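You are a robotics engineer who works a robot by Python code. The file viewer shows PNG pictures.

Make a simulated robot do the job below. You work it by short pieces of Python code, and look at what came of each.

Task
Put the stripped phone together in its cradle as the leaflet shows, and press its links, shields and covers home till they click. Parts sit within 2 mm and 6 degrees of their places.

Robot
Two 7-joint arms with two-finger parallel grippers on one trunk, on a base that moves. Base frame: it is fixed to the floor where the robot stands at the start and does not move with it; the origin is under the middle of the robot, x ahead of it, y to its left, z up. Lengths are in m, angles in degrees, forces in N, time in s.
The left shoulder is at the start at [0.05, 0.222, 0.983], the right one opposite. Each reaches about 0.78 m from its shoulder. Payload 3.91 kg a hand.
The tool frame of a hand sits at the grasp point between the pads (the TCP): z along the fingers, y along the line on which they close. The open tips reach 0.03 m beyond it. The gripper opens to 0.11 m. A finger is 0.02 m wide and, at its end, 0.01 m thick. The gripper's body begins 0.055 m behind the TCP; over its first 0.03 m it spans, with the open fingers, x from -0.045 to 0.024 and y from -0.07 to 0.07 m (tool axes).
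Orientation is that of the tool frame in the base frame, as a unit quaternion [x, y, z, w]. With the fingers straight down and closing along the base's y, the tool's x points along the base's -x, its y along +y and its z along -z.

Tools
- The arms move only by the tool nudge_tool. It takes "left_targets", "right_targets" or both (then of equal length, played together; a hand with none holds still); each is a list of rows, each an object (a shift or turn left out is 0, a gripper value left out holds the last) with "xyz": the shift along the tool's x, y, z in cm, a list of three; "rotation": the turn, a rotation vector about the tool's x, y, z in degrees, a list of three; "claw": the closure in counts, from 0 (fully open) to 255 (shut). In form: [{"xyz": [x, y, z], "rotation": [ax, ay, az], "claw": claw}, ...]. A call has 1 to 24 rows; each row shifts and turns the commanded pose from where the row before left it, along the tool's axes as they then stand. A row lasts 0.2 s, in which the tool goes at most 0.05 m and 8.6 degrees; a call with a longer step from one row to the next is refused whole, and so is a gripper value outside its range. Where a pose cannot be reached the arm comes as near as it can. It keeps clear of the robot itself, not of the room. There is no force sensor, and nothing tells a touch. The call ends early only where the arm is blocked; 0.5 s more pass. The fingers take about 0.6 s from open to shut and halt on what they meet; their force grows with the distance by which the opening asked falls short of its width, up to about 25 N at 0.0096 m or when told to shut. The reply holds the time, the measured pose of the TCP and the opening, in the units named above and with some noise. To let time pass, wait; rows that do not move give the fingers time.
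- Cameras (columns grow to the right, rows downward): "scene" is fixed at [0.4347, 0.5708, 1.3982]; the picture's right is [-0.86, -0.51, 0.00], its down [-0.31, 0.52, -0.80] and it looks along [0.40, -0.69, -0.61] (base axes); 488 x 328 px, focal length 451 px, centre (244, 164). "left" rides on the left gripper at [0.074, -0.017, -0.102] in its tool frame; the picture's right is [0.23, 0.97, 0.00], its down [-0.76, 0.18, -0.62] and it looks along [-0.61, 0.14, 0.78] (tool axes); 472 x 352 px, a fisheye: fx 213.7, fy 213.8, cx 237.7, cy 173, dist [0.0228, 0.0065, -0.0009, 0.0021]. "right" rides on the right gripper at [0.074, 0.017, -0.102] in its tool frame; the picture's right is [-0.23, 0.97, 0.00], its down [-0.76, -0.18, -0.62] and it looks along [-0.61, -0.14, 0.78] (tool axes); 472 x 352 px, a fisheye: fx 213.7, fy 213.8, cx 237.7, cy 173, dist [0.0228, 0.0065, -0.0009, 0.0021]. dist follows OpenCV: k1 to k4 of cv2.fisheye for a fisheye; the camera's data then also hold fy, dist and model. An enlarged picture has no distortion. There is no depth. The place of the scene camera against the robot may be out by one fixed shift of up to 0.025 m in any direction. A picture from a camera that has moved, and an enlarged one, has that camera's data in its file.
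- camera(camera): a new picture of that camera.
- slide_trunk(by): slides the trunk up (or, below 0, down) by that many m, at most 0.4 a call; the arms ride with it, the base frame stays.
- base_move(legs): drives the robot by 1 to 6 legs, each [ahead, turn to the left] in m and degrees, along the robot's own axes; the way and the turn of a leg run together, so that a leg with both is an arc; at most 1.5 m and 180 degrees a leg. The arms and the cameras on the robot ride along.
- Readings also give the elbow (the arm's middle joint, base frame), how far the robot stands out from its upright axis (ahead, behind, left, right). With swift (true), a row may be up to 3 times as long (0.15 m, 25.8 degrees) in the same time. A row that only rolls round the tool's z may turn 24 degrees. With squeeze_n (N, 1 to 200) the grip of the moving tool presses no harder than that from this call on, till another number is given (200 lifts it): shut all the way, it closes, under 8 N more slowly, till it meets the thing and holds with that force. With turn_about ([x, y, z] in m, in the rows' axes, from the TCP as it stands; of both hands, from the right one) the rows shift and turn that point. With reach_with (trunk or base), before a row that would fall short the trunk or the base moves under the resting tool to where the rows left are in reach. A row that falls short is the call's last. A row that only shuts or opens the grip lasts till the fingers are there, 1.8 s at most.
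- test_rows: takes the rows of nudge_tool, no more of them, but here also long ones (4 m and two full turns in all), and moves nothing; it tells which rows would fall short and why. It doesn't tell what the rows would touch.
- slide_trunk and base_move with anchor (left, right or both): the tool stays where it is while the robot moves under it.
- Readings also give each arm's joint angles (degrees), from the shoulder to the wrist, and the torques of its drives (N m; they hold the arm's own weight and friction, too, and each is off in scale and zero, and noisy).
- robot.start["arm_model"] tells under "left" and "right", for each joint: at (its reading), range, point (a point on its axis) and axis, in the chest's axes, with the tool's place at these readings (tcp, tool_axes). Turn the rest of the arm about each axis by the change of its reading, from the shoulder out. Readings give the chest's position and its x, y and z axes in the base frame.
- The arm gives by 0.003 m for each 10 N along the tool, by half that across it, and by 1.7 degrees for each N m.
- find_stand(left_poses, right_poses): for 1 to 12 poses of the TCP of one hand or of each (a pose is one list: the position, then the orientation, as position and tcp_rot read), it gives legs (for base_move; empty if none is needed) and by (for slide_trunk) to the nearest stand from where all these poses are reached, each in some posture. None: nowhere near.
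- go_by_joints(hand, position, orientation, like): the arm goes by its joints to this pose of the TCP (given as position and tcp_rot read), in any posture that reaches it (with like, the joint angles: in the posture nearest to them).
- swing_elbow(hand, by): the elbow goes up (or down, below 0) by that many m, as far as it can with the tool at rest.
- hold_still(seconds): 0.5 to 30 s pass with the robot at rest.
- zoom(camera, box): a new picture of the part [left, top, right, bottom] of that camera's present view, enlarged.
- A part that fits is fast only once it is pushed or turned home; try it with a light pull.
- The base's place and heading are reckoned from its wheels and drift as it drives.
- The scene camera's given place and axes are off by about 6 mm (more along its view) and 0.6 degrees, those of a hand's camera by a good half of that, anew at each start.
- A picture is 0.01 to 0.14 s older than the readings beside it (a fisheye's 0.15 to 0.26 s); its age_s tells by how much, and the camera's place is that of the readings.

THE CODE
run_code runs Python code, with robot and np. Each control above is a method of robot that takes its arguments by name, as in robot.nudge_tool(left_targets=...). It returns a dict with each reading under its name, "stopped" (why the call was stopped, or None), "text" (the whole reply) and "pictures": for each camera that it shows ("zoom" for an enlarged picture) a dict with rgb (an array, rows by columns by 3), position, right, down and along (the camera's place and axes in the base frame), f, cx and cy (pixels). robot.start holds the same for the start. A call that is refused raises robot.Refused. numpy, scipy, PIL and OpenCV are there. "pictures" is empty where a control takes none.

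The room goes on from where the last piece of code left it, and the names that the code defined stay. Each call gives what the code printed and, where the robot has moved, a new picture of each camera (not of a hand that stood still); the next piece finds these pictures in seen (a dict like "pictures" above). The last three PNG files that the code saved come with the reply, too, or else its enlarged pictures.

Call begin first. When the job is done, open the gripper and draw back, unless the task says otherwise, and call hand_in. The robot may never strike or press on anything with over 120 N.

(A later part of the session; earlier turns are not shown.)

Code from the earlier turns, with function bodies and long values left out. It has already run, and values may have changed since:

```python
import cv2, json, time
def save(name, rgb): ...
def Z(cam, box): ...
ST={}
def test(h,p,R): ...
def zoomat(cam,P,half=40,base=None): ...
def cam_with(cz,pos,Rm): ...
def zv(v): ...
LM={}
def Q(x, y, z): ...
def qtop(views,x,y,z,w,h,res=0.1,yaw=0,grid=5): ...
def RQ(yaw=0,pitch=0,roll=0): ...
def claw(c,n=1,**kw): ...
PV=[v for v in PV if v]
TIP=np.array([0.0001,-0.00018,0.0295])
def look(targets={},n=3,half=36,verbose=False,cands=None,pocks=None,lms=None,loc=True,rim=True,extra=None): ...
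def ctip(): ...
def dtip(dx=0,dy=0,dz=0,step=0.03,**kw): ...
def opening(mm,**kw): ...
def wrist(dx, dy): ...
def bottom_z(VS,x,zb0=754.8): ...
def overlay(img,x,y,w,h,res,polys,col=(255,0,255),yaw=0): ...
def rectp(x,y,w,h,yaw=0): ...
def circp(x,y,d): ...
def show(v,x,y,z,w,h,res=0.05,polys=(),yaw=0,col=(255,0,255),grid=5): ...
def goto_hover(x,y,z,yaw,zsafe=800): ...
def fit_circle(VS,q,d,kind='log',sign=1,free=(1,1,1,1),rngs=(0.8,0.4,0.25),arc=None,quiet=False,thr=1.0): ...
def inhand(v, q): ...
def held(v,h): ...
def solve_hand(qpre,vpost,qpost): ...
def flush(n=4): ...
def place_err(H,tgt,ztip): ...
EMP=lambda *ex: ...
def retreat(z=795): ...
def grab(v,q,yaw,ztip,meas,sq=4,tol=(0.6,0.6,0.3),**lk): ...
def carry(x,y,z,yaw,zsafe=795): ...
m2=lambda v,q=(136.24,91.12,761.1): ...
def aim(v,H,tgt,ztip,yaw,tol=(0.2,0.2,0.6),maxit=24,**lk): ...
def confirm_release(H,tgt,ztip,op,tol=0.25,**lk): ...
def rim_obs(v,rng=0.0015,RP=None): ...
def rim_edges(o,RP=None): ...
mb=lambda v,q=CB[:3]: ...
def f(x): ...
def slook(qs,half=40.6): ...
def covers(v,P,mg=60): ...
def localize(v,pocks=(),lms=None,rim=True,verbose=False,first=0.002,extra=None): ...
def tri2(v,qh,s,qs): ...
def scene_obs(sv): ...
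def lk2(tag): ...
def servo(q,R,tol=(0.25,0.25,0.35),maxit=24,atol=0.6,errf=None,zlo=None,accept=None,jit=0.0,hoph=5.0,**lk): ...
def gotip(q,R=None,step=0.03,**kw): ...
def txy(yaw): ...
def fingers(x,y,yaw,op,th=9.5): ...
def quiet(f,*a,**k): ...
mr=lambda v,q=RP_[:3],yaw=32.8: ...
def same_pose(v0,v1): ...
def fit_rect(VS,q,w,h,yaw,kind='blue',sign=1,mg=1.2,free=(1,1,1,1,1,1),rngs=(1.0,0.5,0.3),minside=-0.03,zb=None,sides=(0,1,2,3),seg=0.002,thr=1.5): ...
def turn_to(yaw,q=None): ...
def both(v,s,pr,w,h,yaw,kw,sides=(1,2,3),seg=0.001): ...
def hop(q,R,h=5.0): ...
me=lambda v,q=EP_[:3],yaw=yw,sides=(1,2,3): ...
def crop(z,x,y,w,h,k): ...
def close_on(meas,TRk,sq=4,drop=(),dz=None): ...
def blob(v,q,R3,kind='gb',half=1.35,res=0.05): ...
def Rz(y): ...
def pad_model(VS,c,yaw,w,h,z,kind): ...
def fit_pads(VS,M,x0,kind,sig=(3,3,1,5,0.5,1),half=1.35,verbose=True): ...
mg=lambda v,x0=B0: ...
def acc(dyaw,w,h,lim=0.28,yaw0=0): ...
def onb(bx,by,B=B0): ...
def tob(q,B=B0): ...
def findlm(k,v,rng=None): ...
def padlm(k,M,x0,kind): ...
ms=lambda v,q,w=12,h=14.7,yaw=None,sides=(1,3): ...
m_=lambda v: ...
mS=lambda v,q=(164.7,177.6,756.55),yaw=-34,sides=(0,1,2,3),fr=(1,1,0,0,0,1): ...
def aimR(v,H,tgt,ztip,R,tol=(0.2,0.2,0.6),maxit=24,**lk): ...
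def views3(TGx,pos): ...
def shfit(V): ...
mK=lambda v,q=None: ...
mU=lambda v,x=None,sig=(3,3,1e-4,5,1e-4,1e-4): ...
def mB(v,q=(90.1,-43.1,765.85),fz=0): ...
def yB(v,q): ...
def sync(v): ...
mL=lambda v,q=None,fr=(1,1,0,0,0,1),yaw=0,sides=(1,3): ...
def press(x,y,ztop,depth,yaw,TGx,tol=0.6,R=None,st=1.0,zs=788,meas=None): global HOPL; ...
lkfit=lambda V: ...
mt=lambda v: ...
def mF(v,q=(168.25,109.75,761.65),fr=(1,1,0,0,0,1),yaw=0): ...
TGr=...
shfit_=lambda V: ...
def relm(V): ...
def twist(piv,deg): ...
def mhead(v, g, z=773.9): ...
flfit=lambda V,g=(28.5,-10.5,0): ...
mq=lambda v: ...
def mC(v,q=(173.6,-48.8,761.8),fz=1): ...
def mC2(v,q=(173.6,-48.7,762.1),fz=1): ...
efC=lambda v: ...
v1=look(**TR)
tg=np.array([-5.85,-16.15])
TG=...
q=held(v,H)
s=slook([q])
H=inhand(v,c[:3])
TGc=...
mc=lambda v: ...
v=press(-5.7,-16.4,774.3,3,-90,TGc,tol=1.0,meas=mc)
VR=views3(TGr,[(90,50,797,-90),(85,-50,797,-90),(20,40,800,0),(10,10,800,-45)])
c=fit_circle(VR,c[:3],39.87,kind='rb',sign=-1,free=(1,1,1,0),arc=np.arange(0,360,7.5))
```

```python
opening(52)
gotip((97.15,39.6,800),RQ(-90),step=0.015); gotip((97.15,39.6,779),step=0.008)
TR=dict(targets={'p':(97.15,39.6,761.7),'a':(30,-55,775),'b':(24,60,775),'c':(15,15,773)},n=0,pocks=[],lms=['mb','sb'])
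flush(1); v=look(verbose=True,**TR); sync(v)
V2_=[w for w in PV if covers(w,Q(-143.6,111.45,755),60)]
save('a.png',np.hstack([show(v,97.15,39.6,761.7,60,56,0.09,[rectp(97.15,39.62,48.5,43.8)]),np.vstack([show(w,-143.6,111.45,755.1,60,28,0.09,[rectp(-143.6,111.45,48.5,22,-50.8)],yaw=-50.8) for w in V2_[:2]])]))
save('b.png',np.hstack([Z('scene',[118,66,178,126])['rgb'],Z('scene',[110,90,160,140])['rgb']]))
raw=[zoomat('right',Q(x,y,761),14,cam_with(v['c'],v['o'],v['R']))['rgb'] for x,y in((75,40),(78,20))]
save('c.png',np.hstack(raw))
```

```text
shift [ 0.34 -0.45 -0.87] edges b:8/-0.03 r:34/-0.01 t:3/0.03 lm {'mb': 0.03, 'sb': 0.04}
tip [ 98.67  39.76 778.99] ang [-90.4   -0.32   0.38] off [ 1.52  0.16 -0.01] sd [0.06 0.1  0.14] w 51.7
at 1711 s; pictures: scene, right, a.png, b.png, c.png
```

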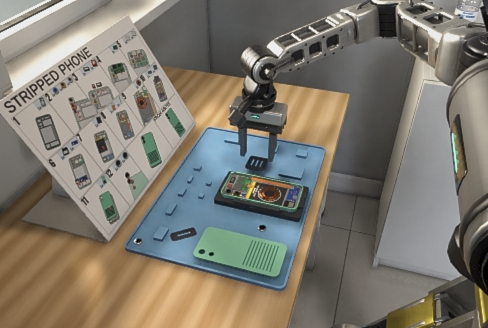

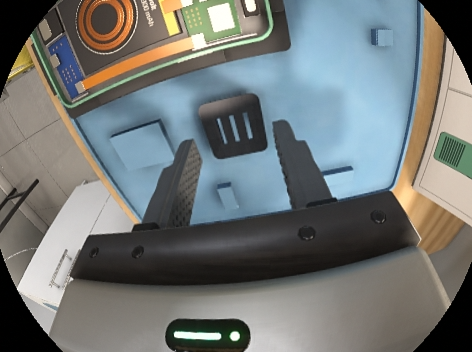

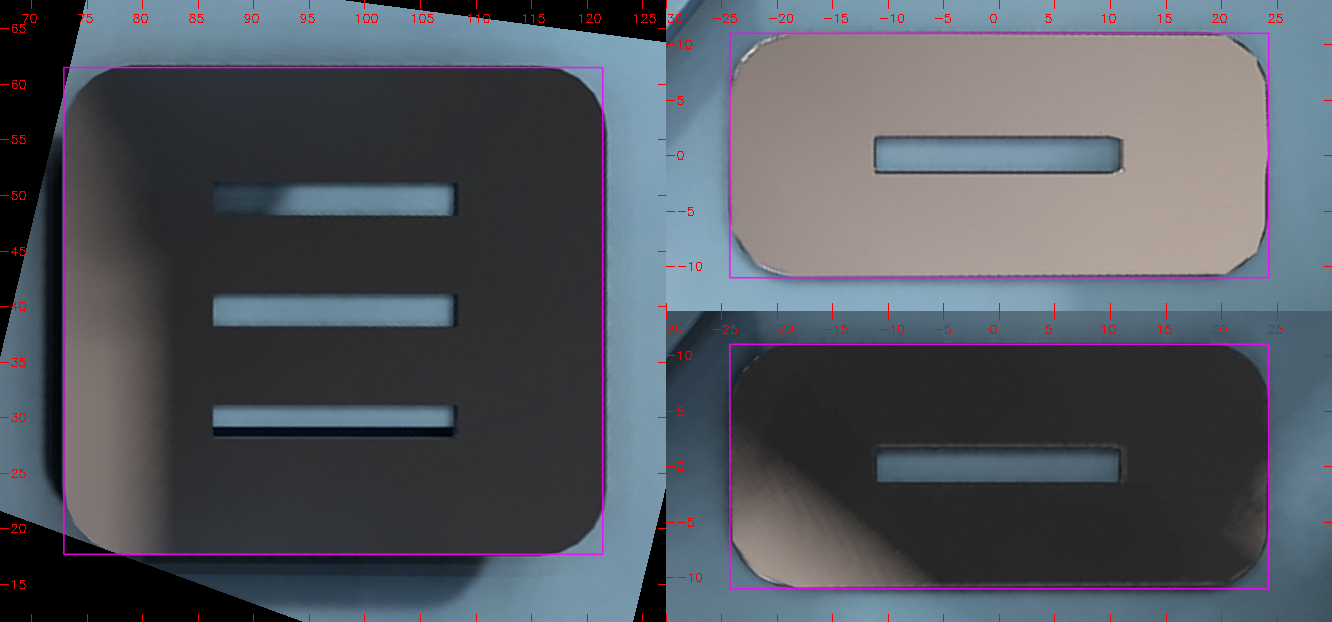

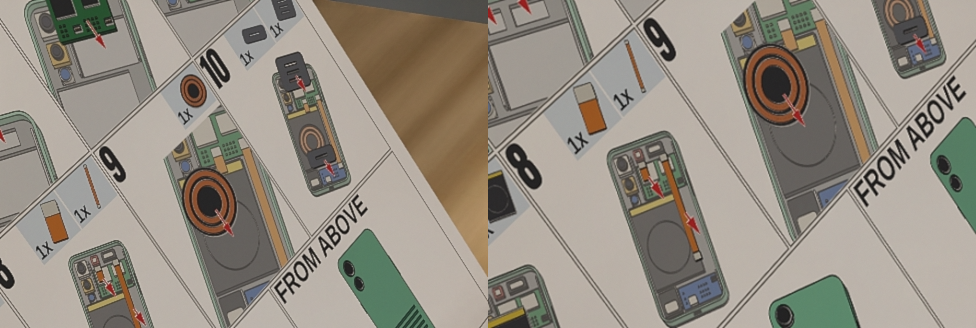

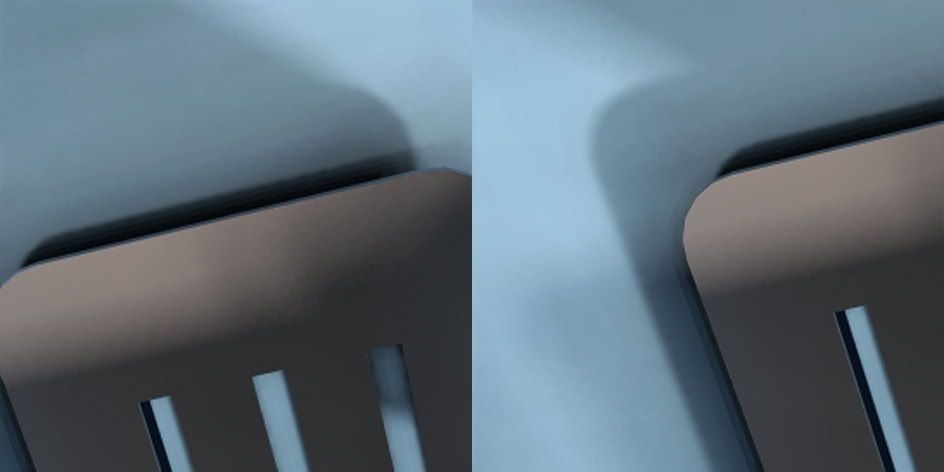

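```python
mV=lambda v,q=(97.3,39.65,761.7),fr=(1,1,0,0,0,1),yaw=0: fit_rect([v],q,48.5,43.9,yaw,kind='log',sign=1,mg=7,seg=0.003,free=fr,minside=-9,rngs=(1.0,0.5,0.3),sides=(1,2,3))
c=mV(v); mV(v,fr=(1,1,0,0,1,1))
opening(49.5); gotip((c[0],c[1],766),step=0.004); v=look(**TR); sync(v); gotip((c[0],c[1],760.8),step=0.002); HOPL=0.7
v=servo((c[0],c[1],760.1),RQ(-90),tol=(0.7,0.4,0.35),hoph=3,maxit=16,**TR)
v0,v1,c0,c1,H=close_on(mV,TR,sq=3)
mV(v0,fr=(1,1,1,0,0,1)); mV(v1,fr=(1,1,1,0,0,1))
save('a.png',np.hstack([show(w,97.15,39.6,761.7,64,60,0.09,[rectp(*c0[:2],48.5,43.9)]) for w in(v0,v1)]))
```

```text
x 97.49 y 39.72 z 761.70 w 48.50 h 43.90 yaw -0.14 sd [0.06 0.05 0.   0.   0.   0.22] n [ 0  9  1 11] med 0.009
x 97.49 y 39.26 z 761.70 w 48.50 h 44.83 yaw -0.13 sd [0.05 0.04 0.   0.   0.08 0.2 ] n [ 0 10  8 11] med 0.006
tip [ 97.12  39.98 766.04] ang [-90.39  -0.36   0.42] off [-0.36  0.26  0.04] sd [0.06 0.1  0.13] w 49.8
tip [ 97.33  39.35 761.92] ang [-90.35  -0.24   0.31] off [-0.15 -0.37  1.12] sd [0.06 0.1  0.13] w 49.8
tip [ 98.29  39.68 758.99] ang [-90.35  -0.3    0.3 ] off [ 0.8  -0.04  0.17] sd [0.07 0.11 0.14] w 49.8
tip [ 97.25  39.27 758.74] ang [-90.38  -0.16   0.29] off [ 0.71 -0.14 -1.07] sd [0.06 0.1  0.13] w 49.8
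m0 a 253 tip [ 96.93  39.55 760.6 ] ang [-90.35  -0.24   0.37] off [-0.11 -0.35  0.58] sd [0.06 0.1  0.2 ] w 49.8
m0 a  84 tip [ 97.2   39.61 760.23] ang [-89.89   0.25   0.2 ] off [ 0.02 -0.34  0.33] sd [0.06 0.1  0.13] w 49.8
  ok after 4 e [-0.29 -0.11  0.13] a [-0.29  0.14 -0.11]
tip [ 97.25  39.63 760.25] ang [-89.9    0.25   0.2 ] off [ 0.07 -0.32  0.35] sd [0.06 0.1  0.13] w 49.8
x 97.37 y 39.94 z 761.70 w 48.50 h 43.90 yaw -0.49 sd [0.06 0.07 0.   0.   0.   0.33] n [0 8 1 8] med 0.059
width 0.0438
tip [ 97.26  39.65 760.24] ang [-89.9    0.25   0.21] off [ 0.08 -0.29  0.35] sd [0.06 0.1  0.13] w 43.8
hand moved [0.   0.02 0.01]
x 97.35 y 39.67 z 761.70 w 48.50 h 43.90 yaw -0.06 sd [0.06 0.07 0.   0.   0.   0.35] n [0 8 4 5] med 0.030
H [-0.1127  0.0153 -1.4116] direct [-0.0937  0.02   -1.4448]
x 95.58 y 39.79 z 764.04 w 48.50 h 43.90 yaw -0.66 sd [0.28 0.06 0.36 0.   0.   0.35] n [0 8 4 8] med 0.065
x 96.98 y 39.70 z 762.19 w 48.50 h 43.90 yaw 0.12 sd [0.25 0.07 0.32 0.   0.   0.36] n [0 8 4 5] med 0.008
at 1724 s; pictures: scene, right, a.png
```

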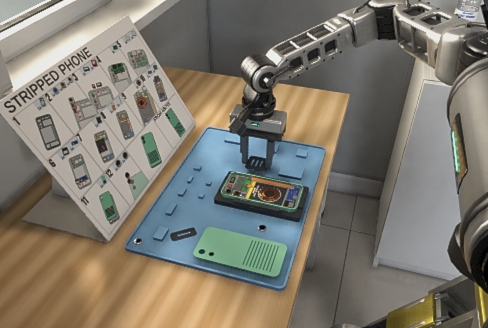

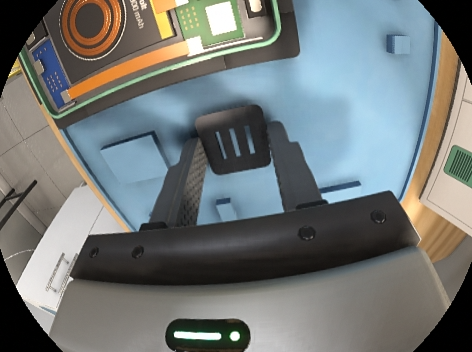

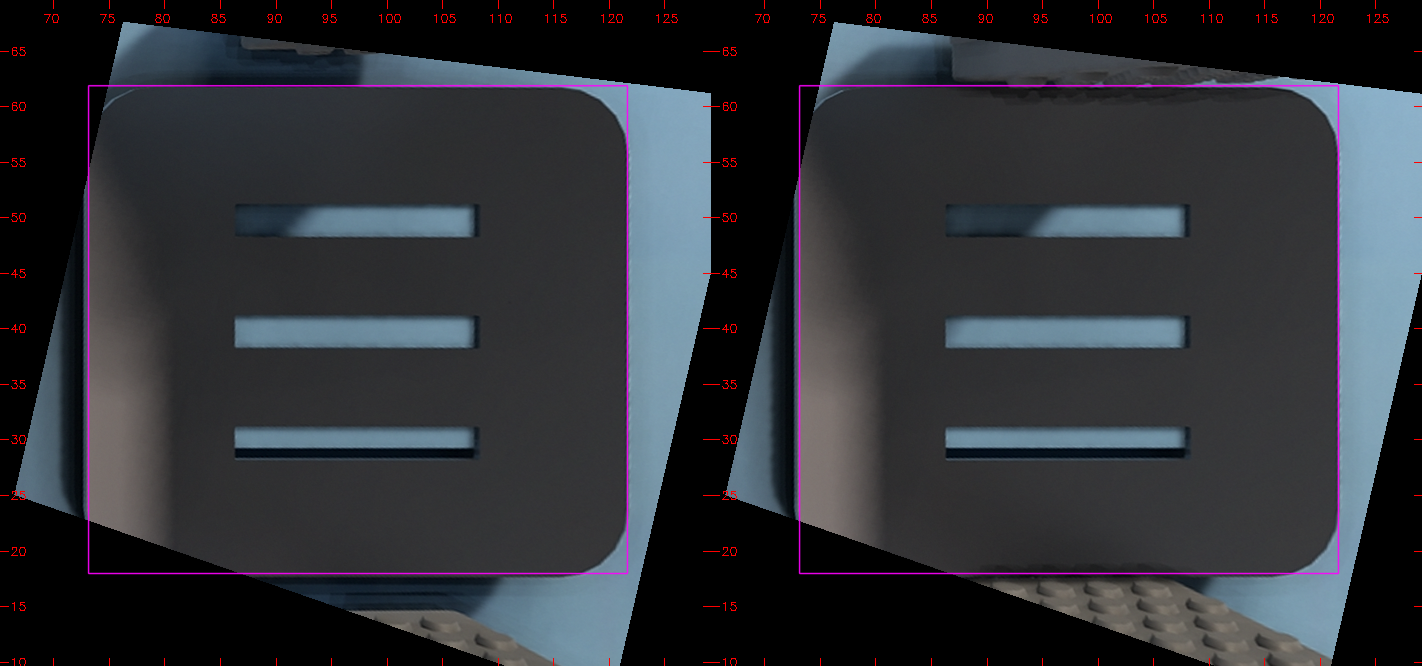

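```python
H=inhand(v1,(97.33,39.68,761.7)); tg=np.array([10.25,49.0]); sync(v1)
carry(10.2,49,788,-90,zsafe=798)
TG=dict(targets={'p':None,'b':(-6,-16,774),'f':(15,-60,773),'c':(-26,62,774),'l':(-36,20,776),'r':(34,5,776)},n=0,pocks=[],lms=['cl','sb'])
flush(1); v=look(verbose=True,**TG); sync(v)
q=held(v,H); print(q); c=mV(v,q)
a=show(v,*q,64,60,0.09,[rectp(*q[:2],48.5,43.9),rectp(*q[:2],22,3)])
HOPL=1.0
v=aim(v,H,tg,777.0,-90,tol=(0.25,0.3,0.5),atol=0.7,jit=0.2,maxit=30,**TG)
q=held(v,H)
save('a.png',np.hstack([a,show(v,*tg,q[2],64,60,0.09,[rectp(*tg,48.5,43.9),rectp(*tg,22,3)])]))
```

```text
shift [ 0.19 -0.04  0.05] edges b:14/0.07 l:31/-0.03 r:16/0.01 t:9/-0.00 lm {'cl': 0.08, 'sb': 0.07}
tip [  9.9   48.63 787.09] ang [-90.35  -0.12   0.66] off [-0.3  -0.37 -0.91] sd [0.06 0.04 0.1 ] w 43.8
[  9.9697  48.6493 788.531 ]
x 10.07 y 48.63 z 788.53 w 48.50 h 43.90 yaw -0.59 sd [0.06 0.05 0.   0.   0.   0.26] n [0 8 9 3] med 0.017
tip [ 11.71  49.29 778.11] ang [-90.39  -0.13   0.6 ] off [1.53 0.3  0.61] sd [0.06 0.04 0.09] w 43.8
tip [ 10.08  49.52 776.53] ang [-89.94  -0.24   0.03] off [1.43 0.84 0.14] sd [0.06 0.04 0.09] w 43.8
m2 a 145 tip [ 10.14  48.47 776.62] ang [-89.95   0.08  -0.07] off [ 1.44  0.07 -0.  ] sd [0.06 0.04 0.09] w 43.8
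m1 a 226 tip [ 10.72  48.86 777.56] ang [-89.94   0.19  -0.03] off [2.01 0.3  0.81] sd [0.06 0.04 0.09] w 43.8
m2 a   5 tip [ 10.67  48.94 777.08] ang [-89.91   0.18  -0.03] off [2.09 0.35 0.47] sd [0.06 0.04 0.09] w 43.8
m0 a 130 tip [ 10.02  48.94 777.18] ang [-90.43   0.04  -0.02] off [1.54 0.34 0.58] sd [0.06 0.04 0.09] w 43.8
  ok after 5 e [-0.16 -0.03  0.18] a [-0.03 -0.03  0.43]
at 1744 s; pictures: scene, right, a.png
```

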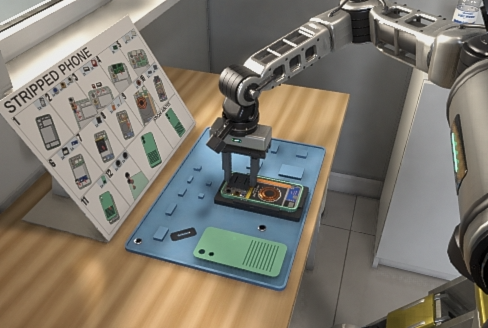

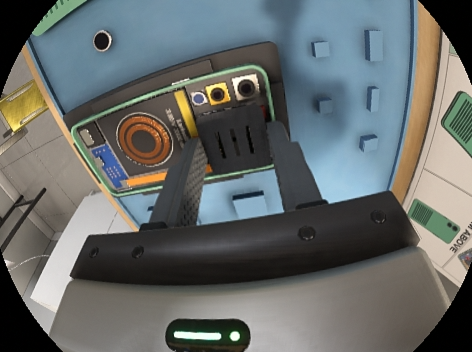

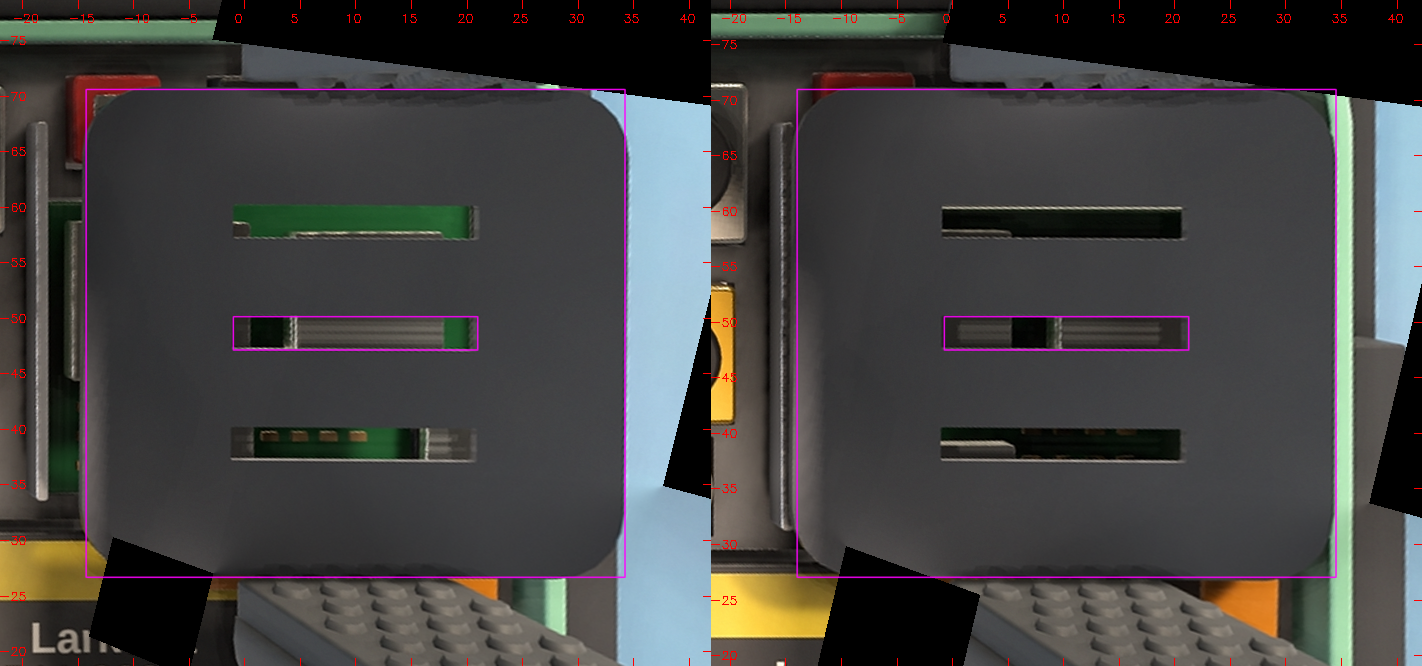

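```python
opening(47.5); v=look(**TG); vC=[v]; LM.pop('mb')
retreat(797); claw(255,squeeze_n=20)
TGv=dict(targets={'p':(10,49,775),'p2':(24,62,775),'b':(-6,-16,774),'f':(15,-60,773),'c':(-26,62,774),'r':(30,25,776)},n=0,pocks=[],lms=['cl','sb'])
POSV=[(90,50,797,-90),(10,120,800,0),(55,40,810,-90)]
def slotfit(V,q,yaw=0):
    return fit_rect(V,q,48.5,43.9,yaw,kind='log',sign=1,mg=7,seg=0.003,free=(1,1,1,0,0,1),rngs=(0.8,0.5,0.3),minside=-0.15)
VC=views3(TGv,POSV); pre=slotfit(VC+vC,(10.1,49,775.3))
save('a.png',np.hstack([show(w,*tg,775.3,64,60,0.12,[rectp(*tg,48.5,43.9),rectp(*tg,22,3)]) for w in vC+VC[:2]]))
```

```text
tip [ 10.02  48.93 777.18] ang [-90.43   0.05  -0.02] off [1.54 0.34 0.58] sd [0.06 0.04 0.09] w 47.7
tip [ 92.33  49.91 797.99] ang [-90.46  -0.17   0.57] off [ 2.33 -0.09  0.99] sd [0.07 0.1  0.15] w 0.0
tip [ 10.67 120.24 800.5 ] ang [-0.42 -0.42 -0.19] off [0.67 0.24 0.5 ] sd [0.1  0.07 0.21] w 0.0
tip [ 55.99  39.52 809.72] ang [-90.62  -0.09   0.3 ] off [ 0.99 -0.48 -0.28] sd [0.06 0.07 0.12] w 0.0
x 9.64 y 49.20 z 777.37 w 48.50 h 43.90 yaw -0.42 sd [0.03 0.03 0.08 0.   0.   0.12] n [13 28 21 29] med 0.049
at 1758 s; pictures: scene, right, a.png
```

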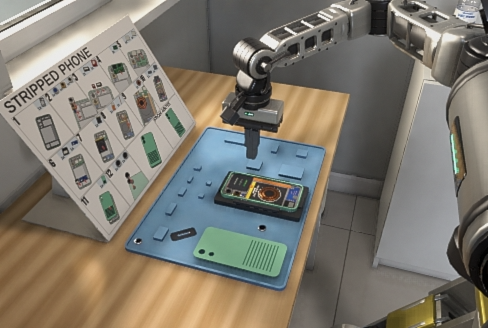

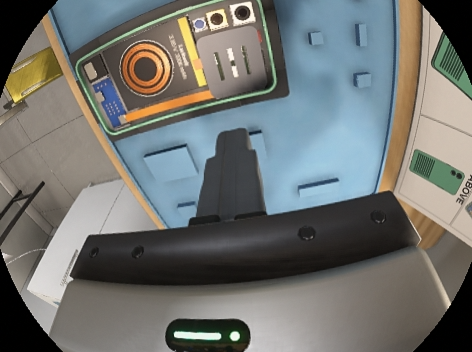

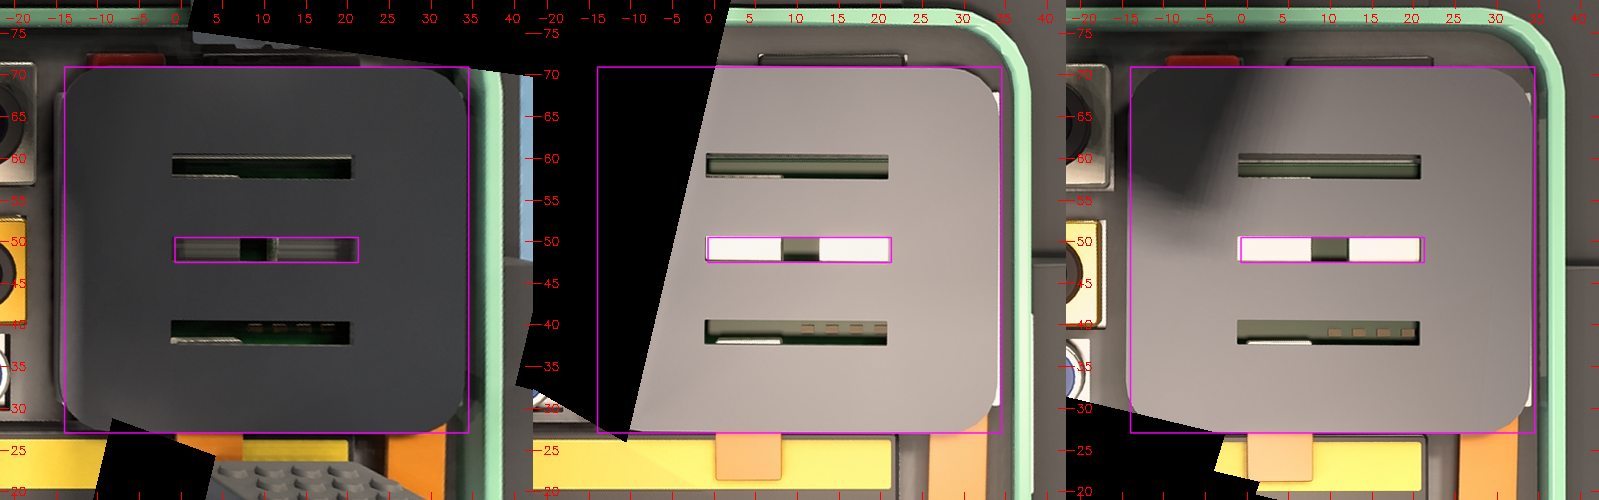

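```python
def tm(v,ref,x,y,z,w,h,res=0.05,m=1.5):
    a=cv2.cvtColor(qtop(zv(ref),x,y,z,w,h,res,0,0).astype(np.uint8),cv2.COLOR_RGB2GRAY).astype(np.float32); b=cv2.cvtColor(qtop(zv(v),x,y,z,w+2*m,h+2*m,res,0,0).astype(np.uint8),cv2.COLOR_RGB2GRAY).astype(np.float32)
    g=lambda i: np.hypot(cv2.Sobel(cv2.GaussianBlur(np.log(i+15),(0,0),2),5,1,0),cv2.Sobel(cv2.GaussianBlur(np.log(i+15),(0,0),2),5,0,1))
    r=cv2.matchTemplate(g(b),g(a),cv2.TM_CCOEFF_NORMED); _,mx,_,(i,j)=cv2.minMaxLoc(r); n=(r.shape[0]-1)/2
    return np.array([(i-n)*res,-(j-n)*res,mx])
LOG=[]
def mlog(v): LOG.append(v); return tm(v,LOG[0],-10.5,29.5,775.3,8,6)
v=press(12,49,775.3,7.5,-90,TG,tol=0.8,meas=mlog)
for i in range(6): dtip(dz=1.5,step=0.0015)
dtip(dz=5,step=0.003); gotip((*ctip()[:2],797),step=0.008)
VC2=views3(TGv,POSV)
for a,b in zip(VC,VC2): print(tm(b,a,10,39,775.3,26,5),tm(b,a,10,59,775.3,26,5))
save('a.png',np.vstack([np.hstack([show(w,*tg,775.3,60,52,0.12,[rectp(*tg,48.5,43.9),rectp(*tg,22,3)]) for w in V_]) for V_ in(VC,VC2)]))
```

```text
tip [ 12.21  48.7  788.28] ang [-90.53  -0.17   0.4 ] off [ 0.21 -0.3   0.28] sd [0.06 0.05 0.1 ] w 0.0
tip [ 13.06  50.38 779.64] ang [-90.56  -0.12   0.34] off [1.06 1.38 0.34] sd [0.06 0.04 0.1 ] w 0.0
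tip [ 12.66  48.89 777.57] ang [-90.59  -0.17   0.43] off [1.3  1.14 0.25] sd [0.06 0.04 0.09] w 0.0
  ok after 1 e [ 0.66 -0.11 -0.23] a [0.07 0.46 0.59]
  cz 776.3 tip [ 12.69  48.9  777.54] F~3 ang [-90.6  -0.2   0.4] [ 0. -0.  1.]
  cz 775.3 tip [ 12.8   48.94 775.92] F~1 ang [-90.6  -0.2   0.4] [0.15 0.1  0.81]
  cz 774.3 tip [ 12.78  49.7  775.65] F~4 ang [-90.5  -0.2   0.5] [0.45 0.95 0.55]
  cz 773.3 tip [ 12.66  49.15 775.6 ] F~7 ang [-90.5  -0.2   0.6] [0.2  0.45 0.47]
  cz 772.3 tip [ 12.66  49.14 775.58] F~10 ang [-90.5  -0.2   0.6] [0.1  0.5  0.48]
  cz 771.3 tip [ 12.66  49.15 775.55] F~13 ang [-90.5  -0.2   0.7] [0.2  0.45 0.55]
  cz 770.3 tip [ 12.66  49.15 775.52] F~16 ang [-90.5  -0.2   0.7] [0.15 0.45 0.48]
  cz 769.3 tip [ 12.66  49.19 775.53] F~20 ang [-90.6  -0.2   0.7] [0.25 0.5  0.47]
  cz 768.3 tip [ 12.67  49.19 775.51] F~23 ang [-90.5  -0.2   0.7] [0.3  0.55 0.48]
  cz 767.3 tip [ 12.64  49.15 775.38] F~26 ang [-90.5  -0.2   0.7] [0.6 0.3 0.5]
tip [ 91.24  51.65 798.05] ang [-90.57  -0.19   0.35] off [1.24 1.65 1.05] sd [0.08 0.1  0.15] w 0.0
tip [ 11.13 119.7  800.43] ang [-0.4  -0.59 -0.3 ] off [ 1.13 -0.3   0.43] sd [0.1  0.07 0.21] w 0.0
tip [ 56.03  40.36 810.51] ang [-90.43  -0.31   0.52] off [1.03 0.36 0.51] sd [0.06 0.07 0.12] w 0.0
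[0.4   1.5   0.324] [-1.35    1.5     0.3198]
[0.45   1.4    0.4474] [ 0.45   -0.05    0.3423]
[0.45  1.4   0.411] [0.35   1.5    0.2733]
at 1787 s; pictures: scene, a.png
```

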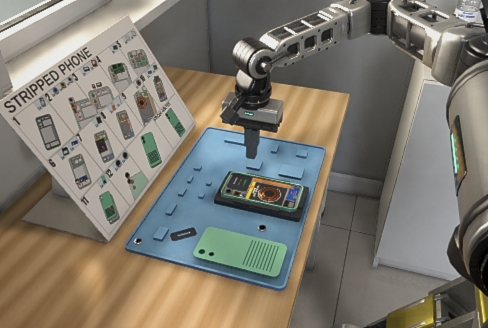

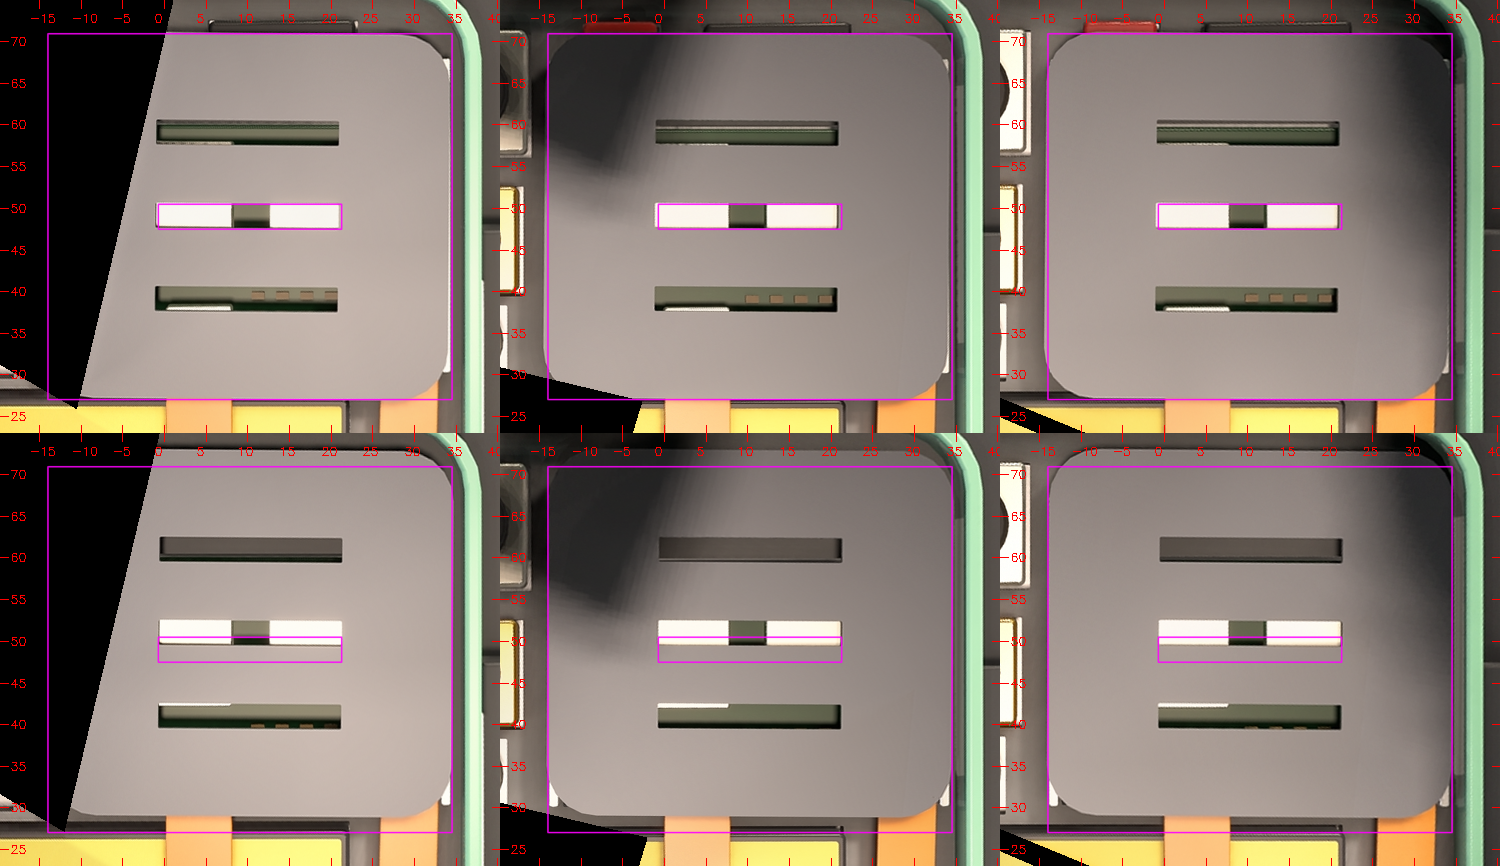

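```python
opening(28)
gotip((-60,60,805),RQ(-110),step=0.015)
for yw in(-140.8,39.2): print(yw,test('right',Q(-143.6,111.45,756)-RQ(yw).apply(TIP),RQ(yw))[:200])
gotip((-143.6,111.45,800),RQ(-140.8),step=0.015)
TR=dict(targets={'p':(-143.6,111.45,755),'h':(-178.3,51,762),'r2':(-186.3,181.6,758),'r1':(-84.75,-24.7,758)},n=0,pocks=[],lms=['h1','h2','ring2','ring1','cov2'],rim=False)
flush(1); va=look(verbose=True,**TR); sync(va)
gotip((-143.6,111.45,770),step=0.006); flush(1); v=look(verbose=True,**TR); sync(v)
mW=lambda v,q=(-143.6,111.45,755.05),fr=(1,1,0,0,0,1),yaw=-50.8,sides=(0,1,2,3): fit_rect([v],q,48.5,22,yaw,kind='blue',sign=1,mg=6,seg=0.002,free=fr,minside=-0.2,rngs=(1.2,0.5,0.3),sides=sides)
c=mW(v)
raw=[zoomat('right',Q(x,y,755),10,cam_with(v['c'],v['o'],v['R']))['rgb'] for x,y in((-158,129),)]
save('a.png',show(v,-143.6,111.45,755.05,70,50,0.07,[rectp(*c[:2],48.5,22,c[5])],yaw=-50.8)); save('b.png',raw[0])
```

```text
-140.8 every row is in reach
39.2 every row is in reach
shift [-0.89  0.16 -0.22] edges  lm {'h1': 0.22, 'h2': 0.22, 'ring2': 0.22, 'cov2': 0.03}
tip [-143.71  112.73  800.44] ang [-141.04    0.21    0.42] off [-0.11  1.28  0.44] sd [0.06 0.1  0.23] w 28.1
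shift [-1.06  0.3  -0.05] edges  lm {'h1': 0.14, 'h2': 0.12, 'ring2': 0.38, 'cov2': 0.04}
tip [-141.49  110.87  769.7 ] ang [-141.06    0.23    0.37] off [ 2.11 -0.58 -0.3 ] sd [0.05 0.1  0.19] w 28.1
x -143.65 y 111.51 z 755.05 w 48.50 h 22.00 yaw -50.85 sd [0.06 0.07 0.   0.   0.   0.18] n [ 0  4 18 18] med 0.097
at 1795 s; pictures: scene, right, a.png, b.png
```

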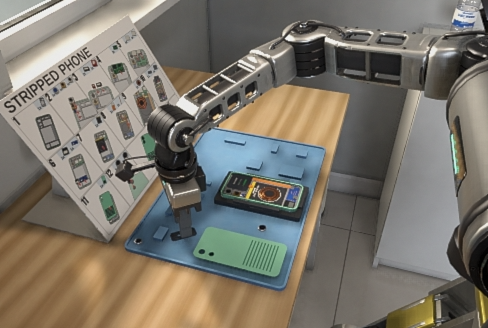

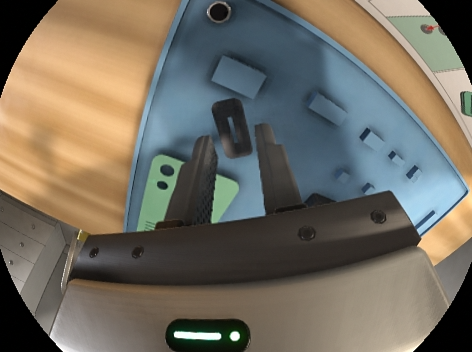

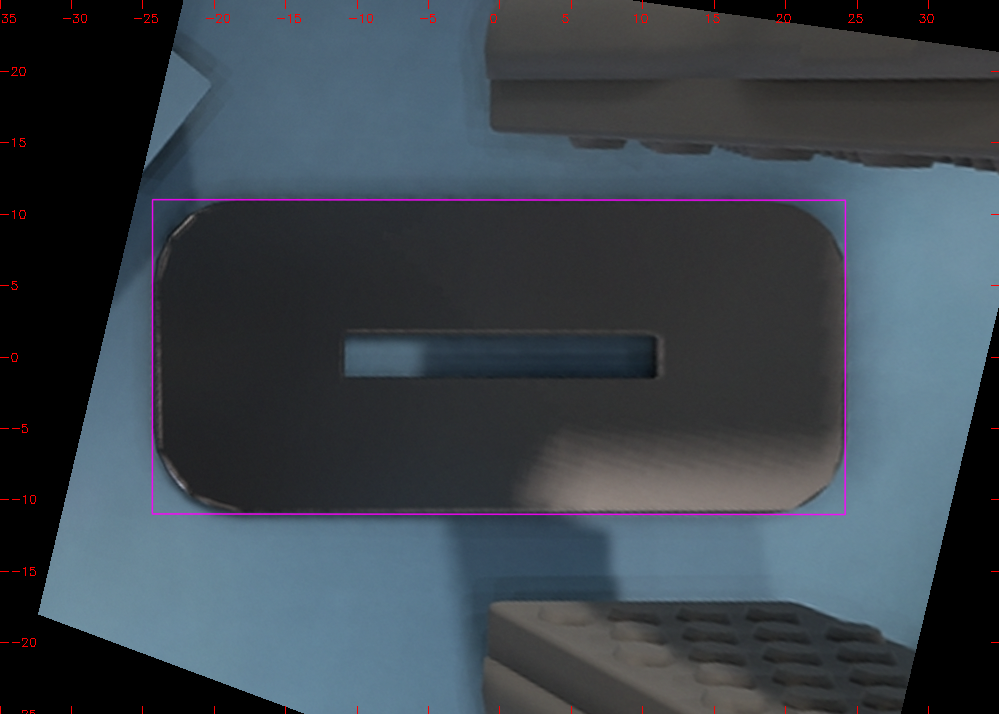

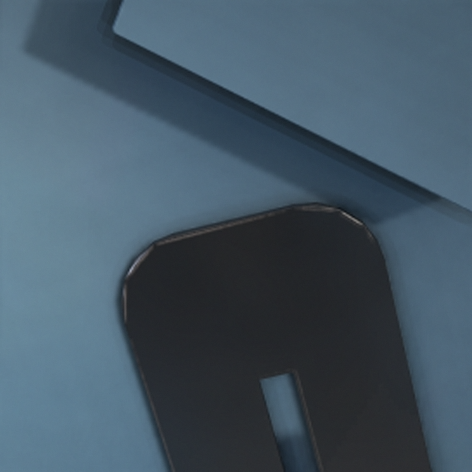

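```python
TR['targets'].pop('r1'); TR['lms']=['h1','h2','ring2','cov2']
opening(27); gotip((-143.62,111.48,757.5),step=0.003); HOPL=0.7
lev=lambda v,e,a: np.hypot(a[0],a[1])<0.25
v=servo((-143.62,111.48,756.2),RQ(-140.85),tol=(0.5,0.5,0.7),atol=0.7,accept=lev,jit=0.15,hoph=3,maxit=24,**TR); sync(v)
for i in range(5):
    dtip(dz=-0.7,step=0.001); v=look(**TR)
    if (v['tip']-v['ctip'])[2]>0.9: break
save('a.png',show(v,-143.6,111.45,755.05,70,50,0.07,[rectp(*c[:2],48.5,22,c[5])],yaw=-50.8))
```

```text
tip [-143.42  111.94  757.89] ang [-140.95    0.24    0.4 ] off [0.2  0.46 0.39] sd [0.06 0.11 0.14] w 28.1
tip [-144.38  111.7   755.33] ang [-140.93    0.1     0.29] off [-0.56  0.68 -0.48] sd [0.06 0.1  0.13] w 28.1
m2 a 308 tip [-143.56  111.09  756.11] ang [-140.97   -0.14   -0.3 ] off [-0.13  0.17 -0.13] sd [0.07 0.12 0.15] w 28.1
m2 a 174 tip [-143.64  111.08  757.05] ang [-140.92    0.13    0.4 ] off [-0.18  0.04  0.77] sd [0.06 0.11 0.14] w 28.1
m2 a 114 tip [-144.32  111.89  757.  ] ang [-140.98   -0.06    0.01] off [-0.87  0.75  0.94] sd [0.07 0.24 0.26] w 28.1
m1 a 236 tip [-143.95  110.73  757.16] ang [-141.03   -0.09   -0.02] off [-0.64 -0.33  1.25] sd [0.08 0.14 0.16] w 28.1
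tip [-142.41  112.44  756.15] ang [-140.95   -0.01   -0.09] off [0.27 0.14 1.24] sd [0.06 0.13 0.15] w 28.1
m2 a 297 tip [-143.44  111.24  756.04] ang [-141.05    0.07   -0.07] off [-0.09  0.04  0.41] sd [0.08 0.16 0.17] w 28.1
  ok after 7 e [ 0.18 -0.24 -0.16] a [-0.1  -0.02  0.2 ]
tip [-143.51  111.37  754.96] ang [-140.97   -0.01   -0.08] off [-0.07  0.13 -0.38] sd [0.06 0.11 0.14] w 28.1
tip [-143.64  111.32  755.  ] ang [-140.96   -0.01   -0.08] off [-0.2   0.07  0.36] sd [0.06 0.12 0.14] w 28.1
tip [-143.69  112.13  754.23] ang [-140.97   -0.06    0.02] off [-0.25  0.88  0.29] sd [0.06 0.13 0.15] w 27.9
tip [-143.75  112.11  754.21] ang [-140.99    0.05    0.03] off [-0.31  0.86  0.97] sd [0.06 0.12 0.15] w 27.9
at 1816 s; pictures: scene, right, a.png
```

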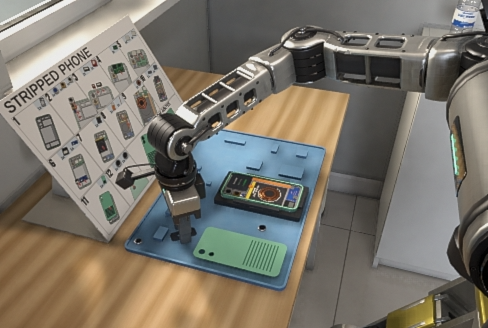

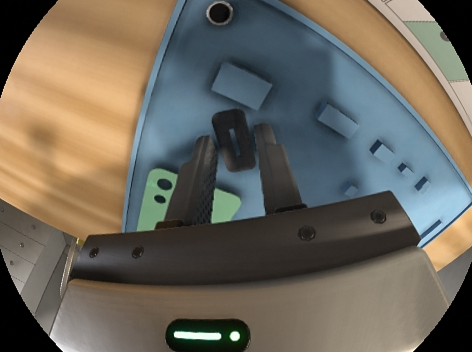

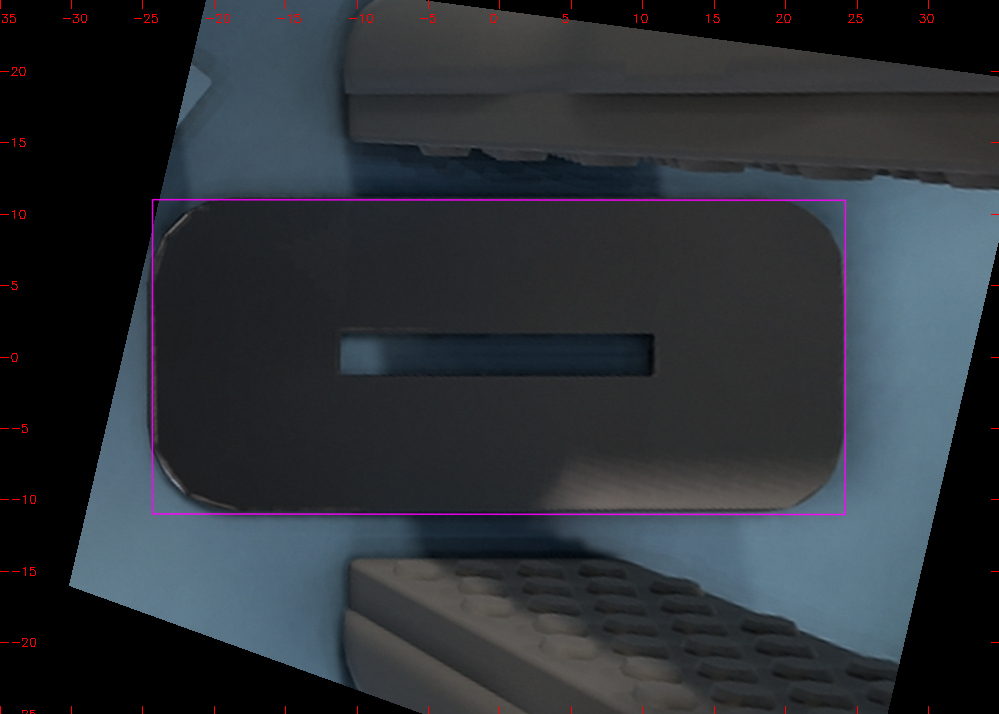

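```python
dtip(dz=-0.6,step=0.001); v0=look(**TR); c0=mW(v0)
if v0['tip'][2]<753.9: dtip(dz=-0.7,step=0.001); v0=look(**TR)
r=claw(255,squeeze_n=4); print(r['right_width'])
TR2=dict(TR); TR2['lms']=['h1','h2','ring2']
v1=look(**TR2); s1=slook([(-143.6,111.45,755)])
save('a.png',np.vstack([show(w,-143.6,111.45,755.05,70,36,0.07,[rectp(*c0[:2],48.5,22,c0[5])],yaw=-50.8) for w in(v0,v1)]))
```

```text
tip [-143.75  112.1   754.22] ang [-141.      0.06    0.03] off [-0.31  0.86  1.58] sd [0.06 0.12 0.15] w 27.9
x -143.54 y 111.70 z 755.05 w 48.50 h 22.00 yaw -50.84 sd [0.06 0.07 0.   0.   0.   0.16] n [ 0  4 18 18] med 0.026
0.0215
tip [-143.83  111.51  754.13] ang [-140.96    0.14   -0.07] off [-0.39  0.27  1.49] sd [0.06 0.11 0.13] w 21.5
at 1819 s; pictures: scene, right, a.png
```

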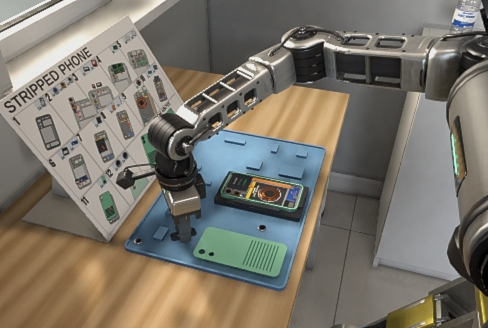

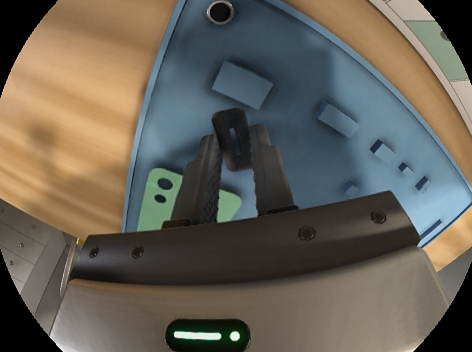

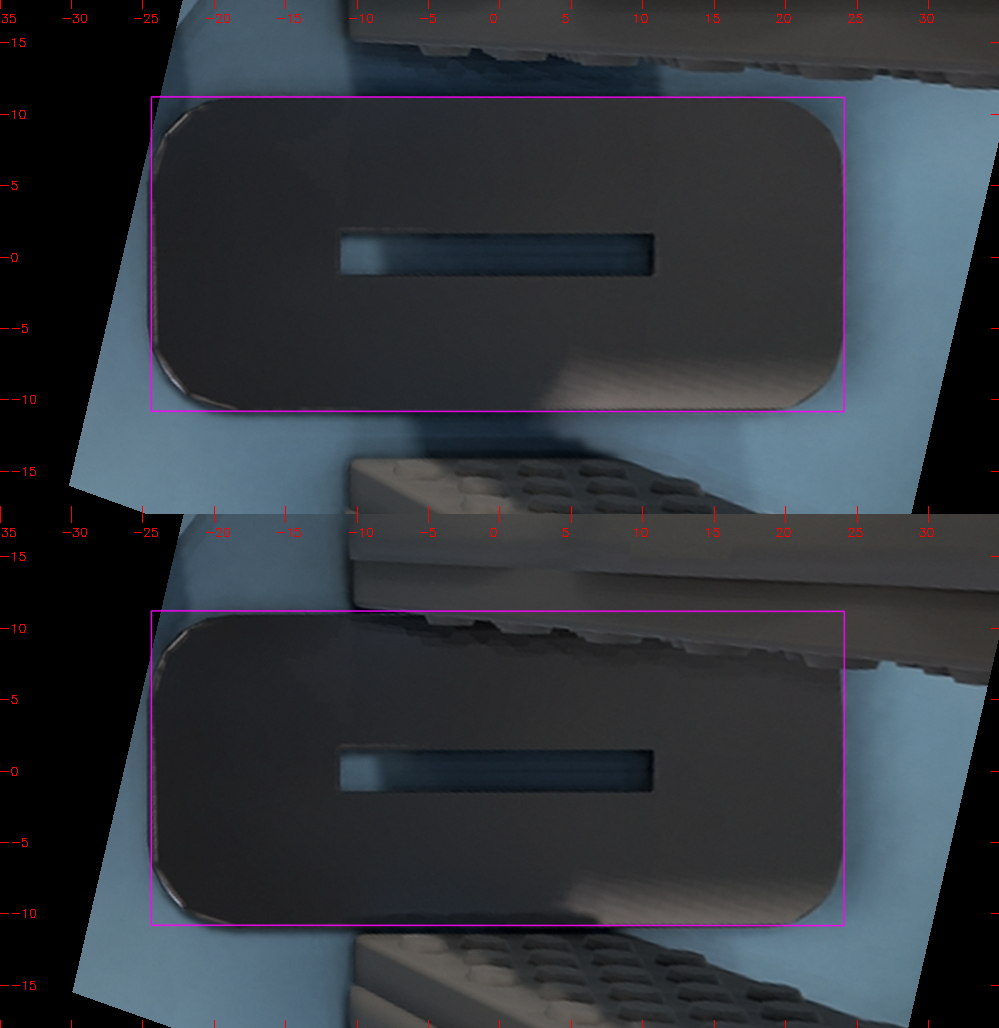

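```python
cc=np.array([-143.64,111.55,755.0]); H=inhand(v1,cc); print((H-TIP)*1000)
dtip(dz=3,step=0.0007); dtip(dz=4,step=0.001)
v=look(**TR2); q=held(v,H); s=slook([q]); print(q,ST['right_width'])
save('a.png',np.vstack([show(w,*q,70,36,0.07,[rectp(*q[:2],48.5,22,v['ang'][0]+90),rectp(*q[:2],22,3,v['ang'][0]+90)],yaw=-50.8) for w in(v,s)]))
```

```text
[-0.0901  0.1774 -0.8726]
tip [-143.22  111.56  758.38] ang [-141.      0.26   -0.07] off [ 0.22  0.32 -1.26] sd [0.06 0.11 0.14] w 21.5
[-143.0217  111.5994  759.2557] 0.0215
at 1821 s; pictures: scene, right, a.png
```

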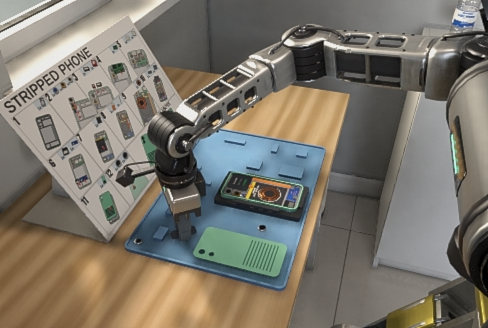

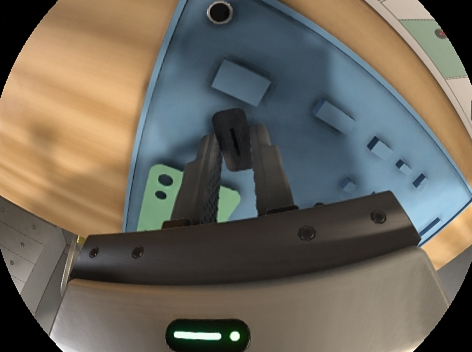

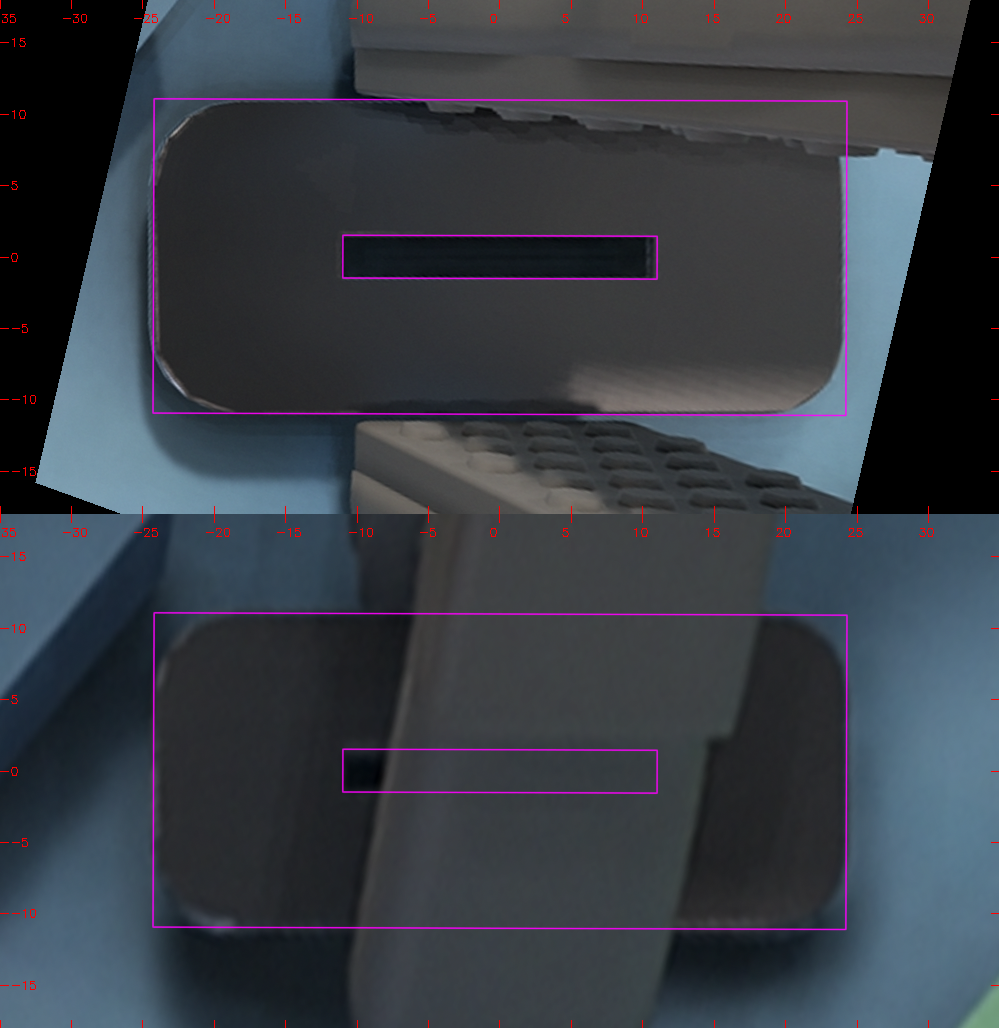

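```python
LM.pop('cov2'); H=H+np.array([0.1,-0.1,0])/1000; sync(v); tg=np.array([10.25,-60.6])
gotip((*ctip()[:2],775),step=0.003)
gotip((-90,40,778),RQ(-110),step=0.006,rstep=2); print(ST['right_width'])
gotip((-80,-60,787),RQ(-90),step=0.006,rstep=2); print(ST['right_width'])
assert ST['right_width']>0.02
gotip((10,-60.6,787),step=0.006); print(ST['right_width'])
TG=dict(targets={'p':None,'b':(-6,-16,774),'k':(-26,-62,774),'r':(34,-25,776),'l':(-36,20,776),'t':(-24,70,776)},n=0,pocks=[],lms=['cl','spk'])
flush(1); v=look(verbose=True,**TG); sync(v); q=held(v,H); s=slook([q])
save('a.png',np.vstack([show(w,*q,70,36,0.07,[rectp(*q[:2],48.5,22,v['ang'][0]+90),rectp(*q[:2],22,3,v['ang'][0]+90)]) for w in(v,s)]))
```

```text
0.0215
0.0215
0.0215
shift [ 0.41 -1.29 -0.28] edges b:10/0.02 l:33/-0.00 r:11/-0.00 t:11/0.30 lm {'cl': 0.01, 'spk': 0.07}
tip [  8.25 -60.19 786.93] ang [-90.6   -0.33   0.75] off [-1.75  0.41 -0.07] sd [0.06 0.04 0.11] w 21.5
at 1835 s; pictures: scene, right, a.png
```

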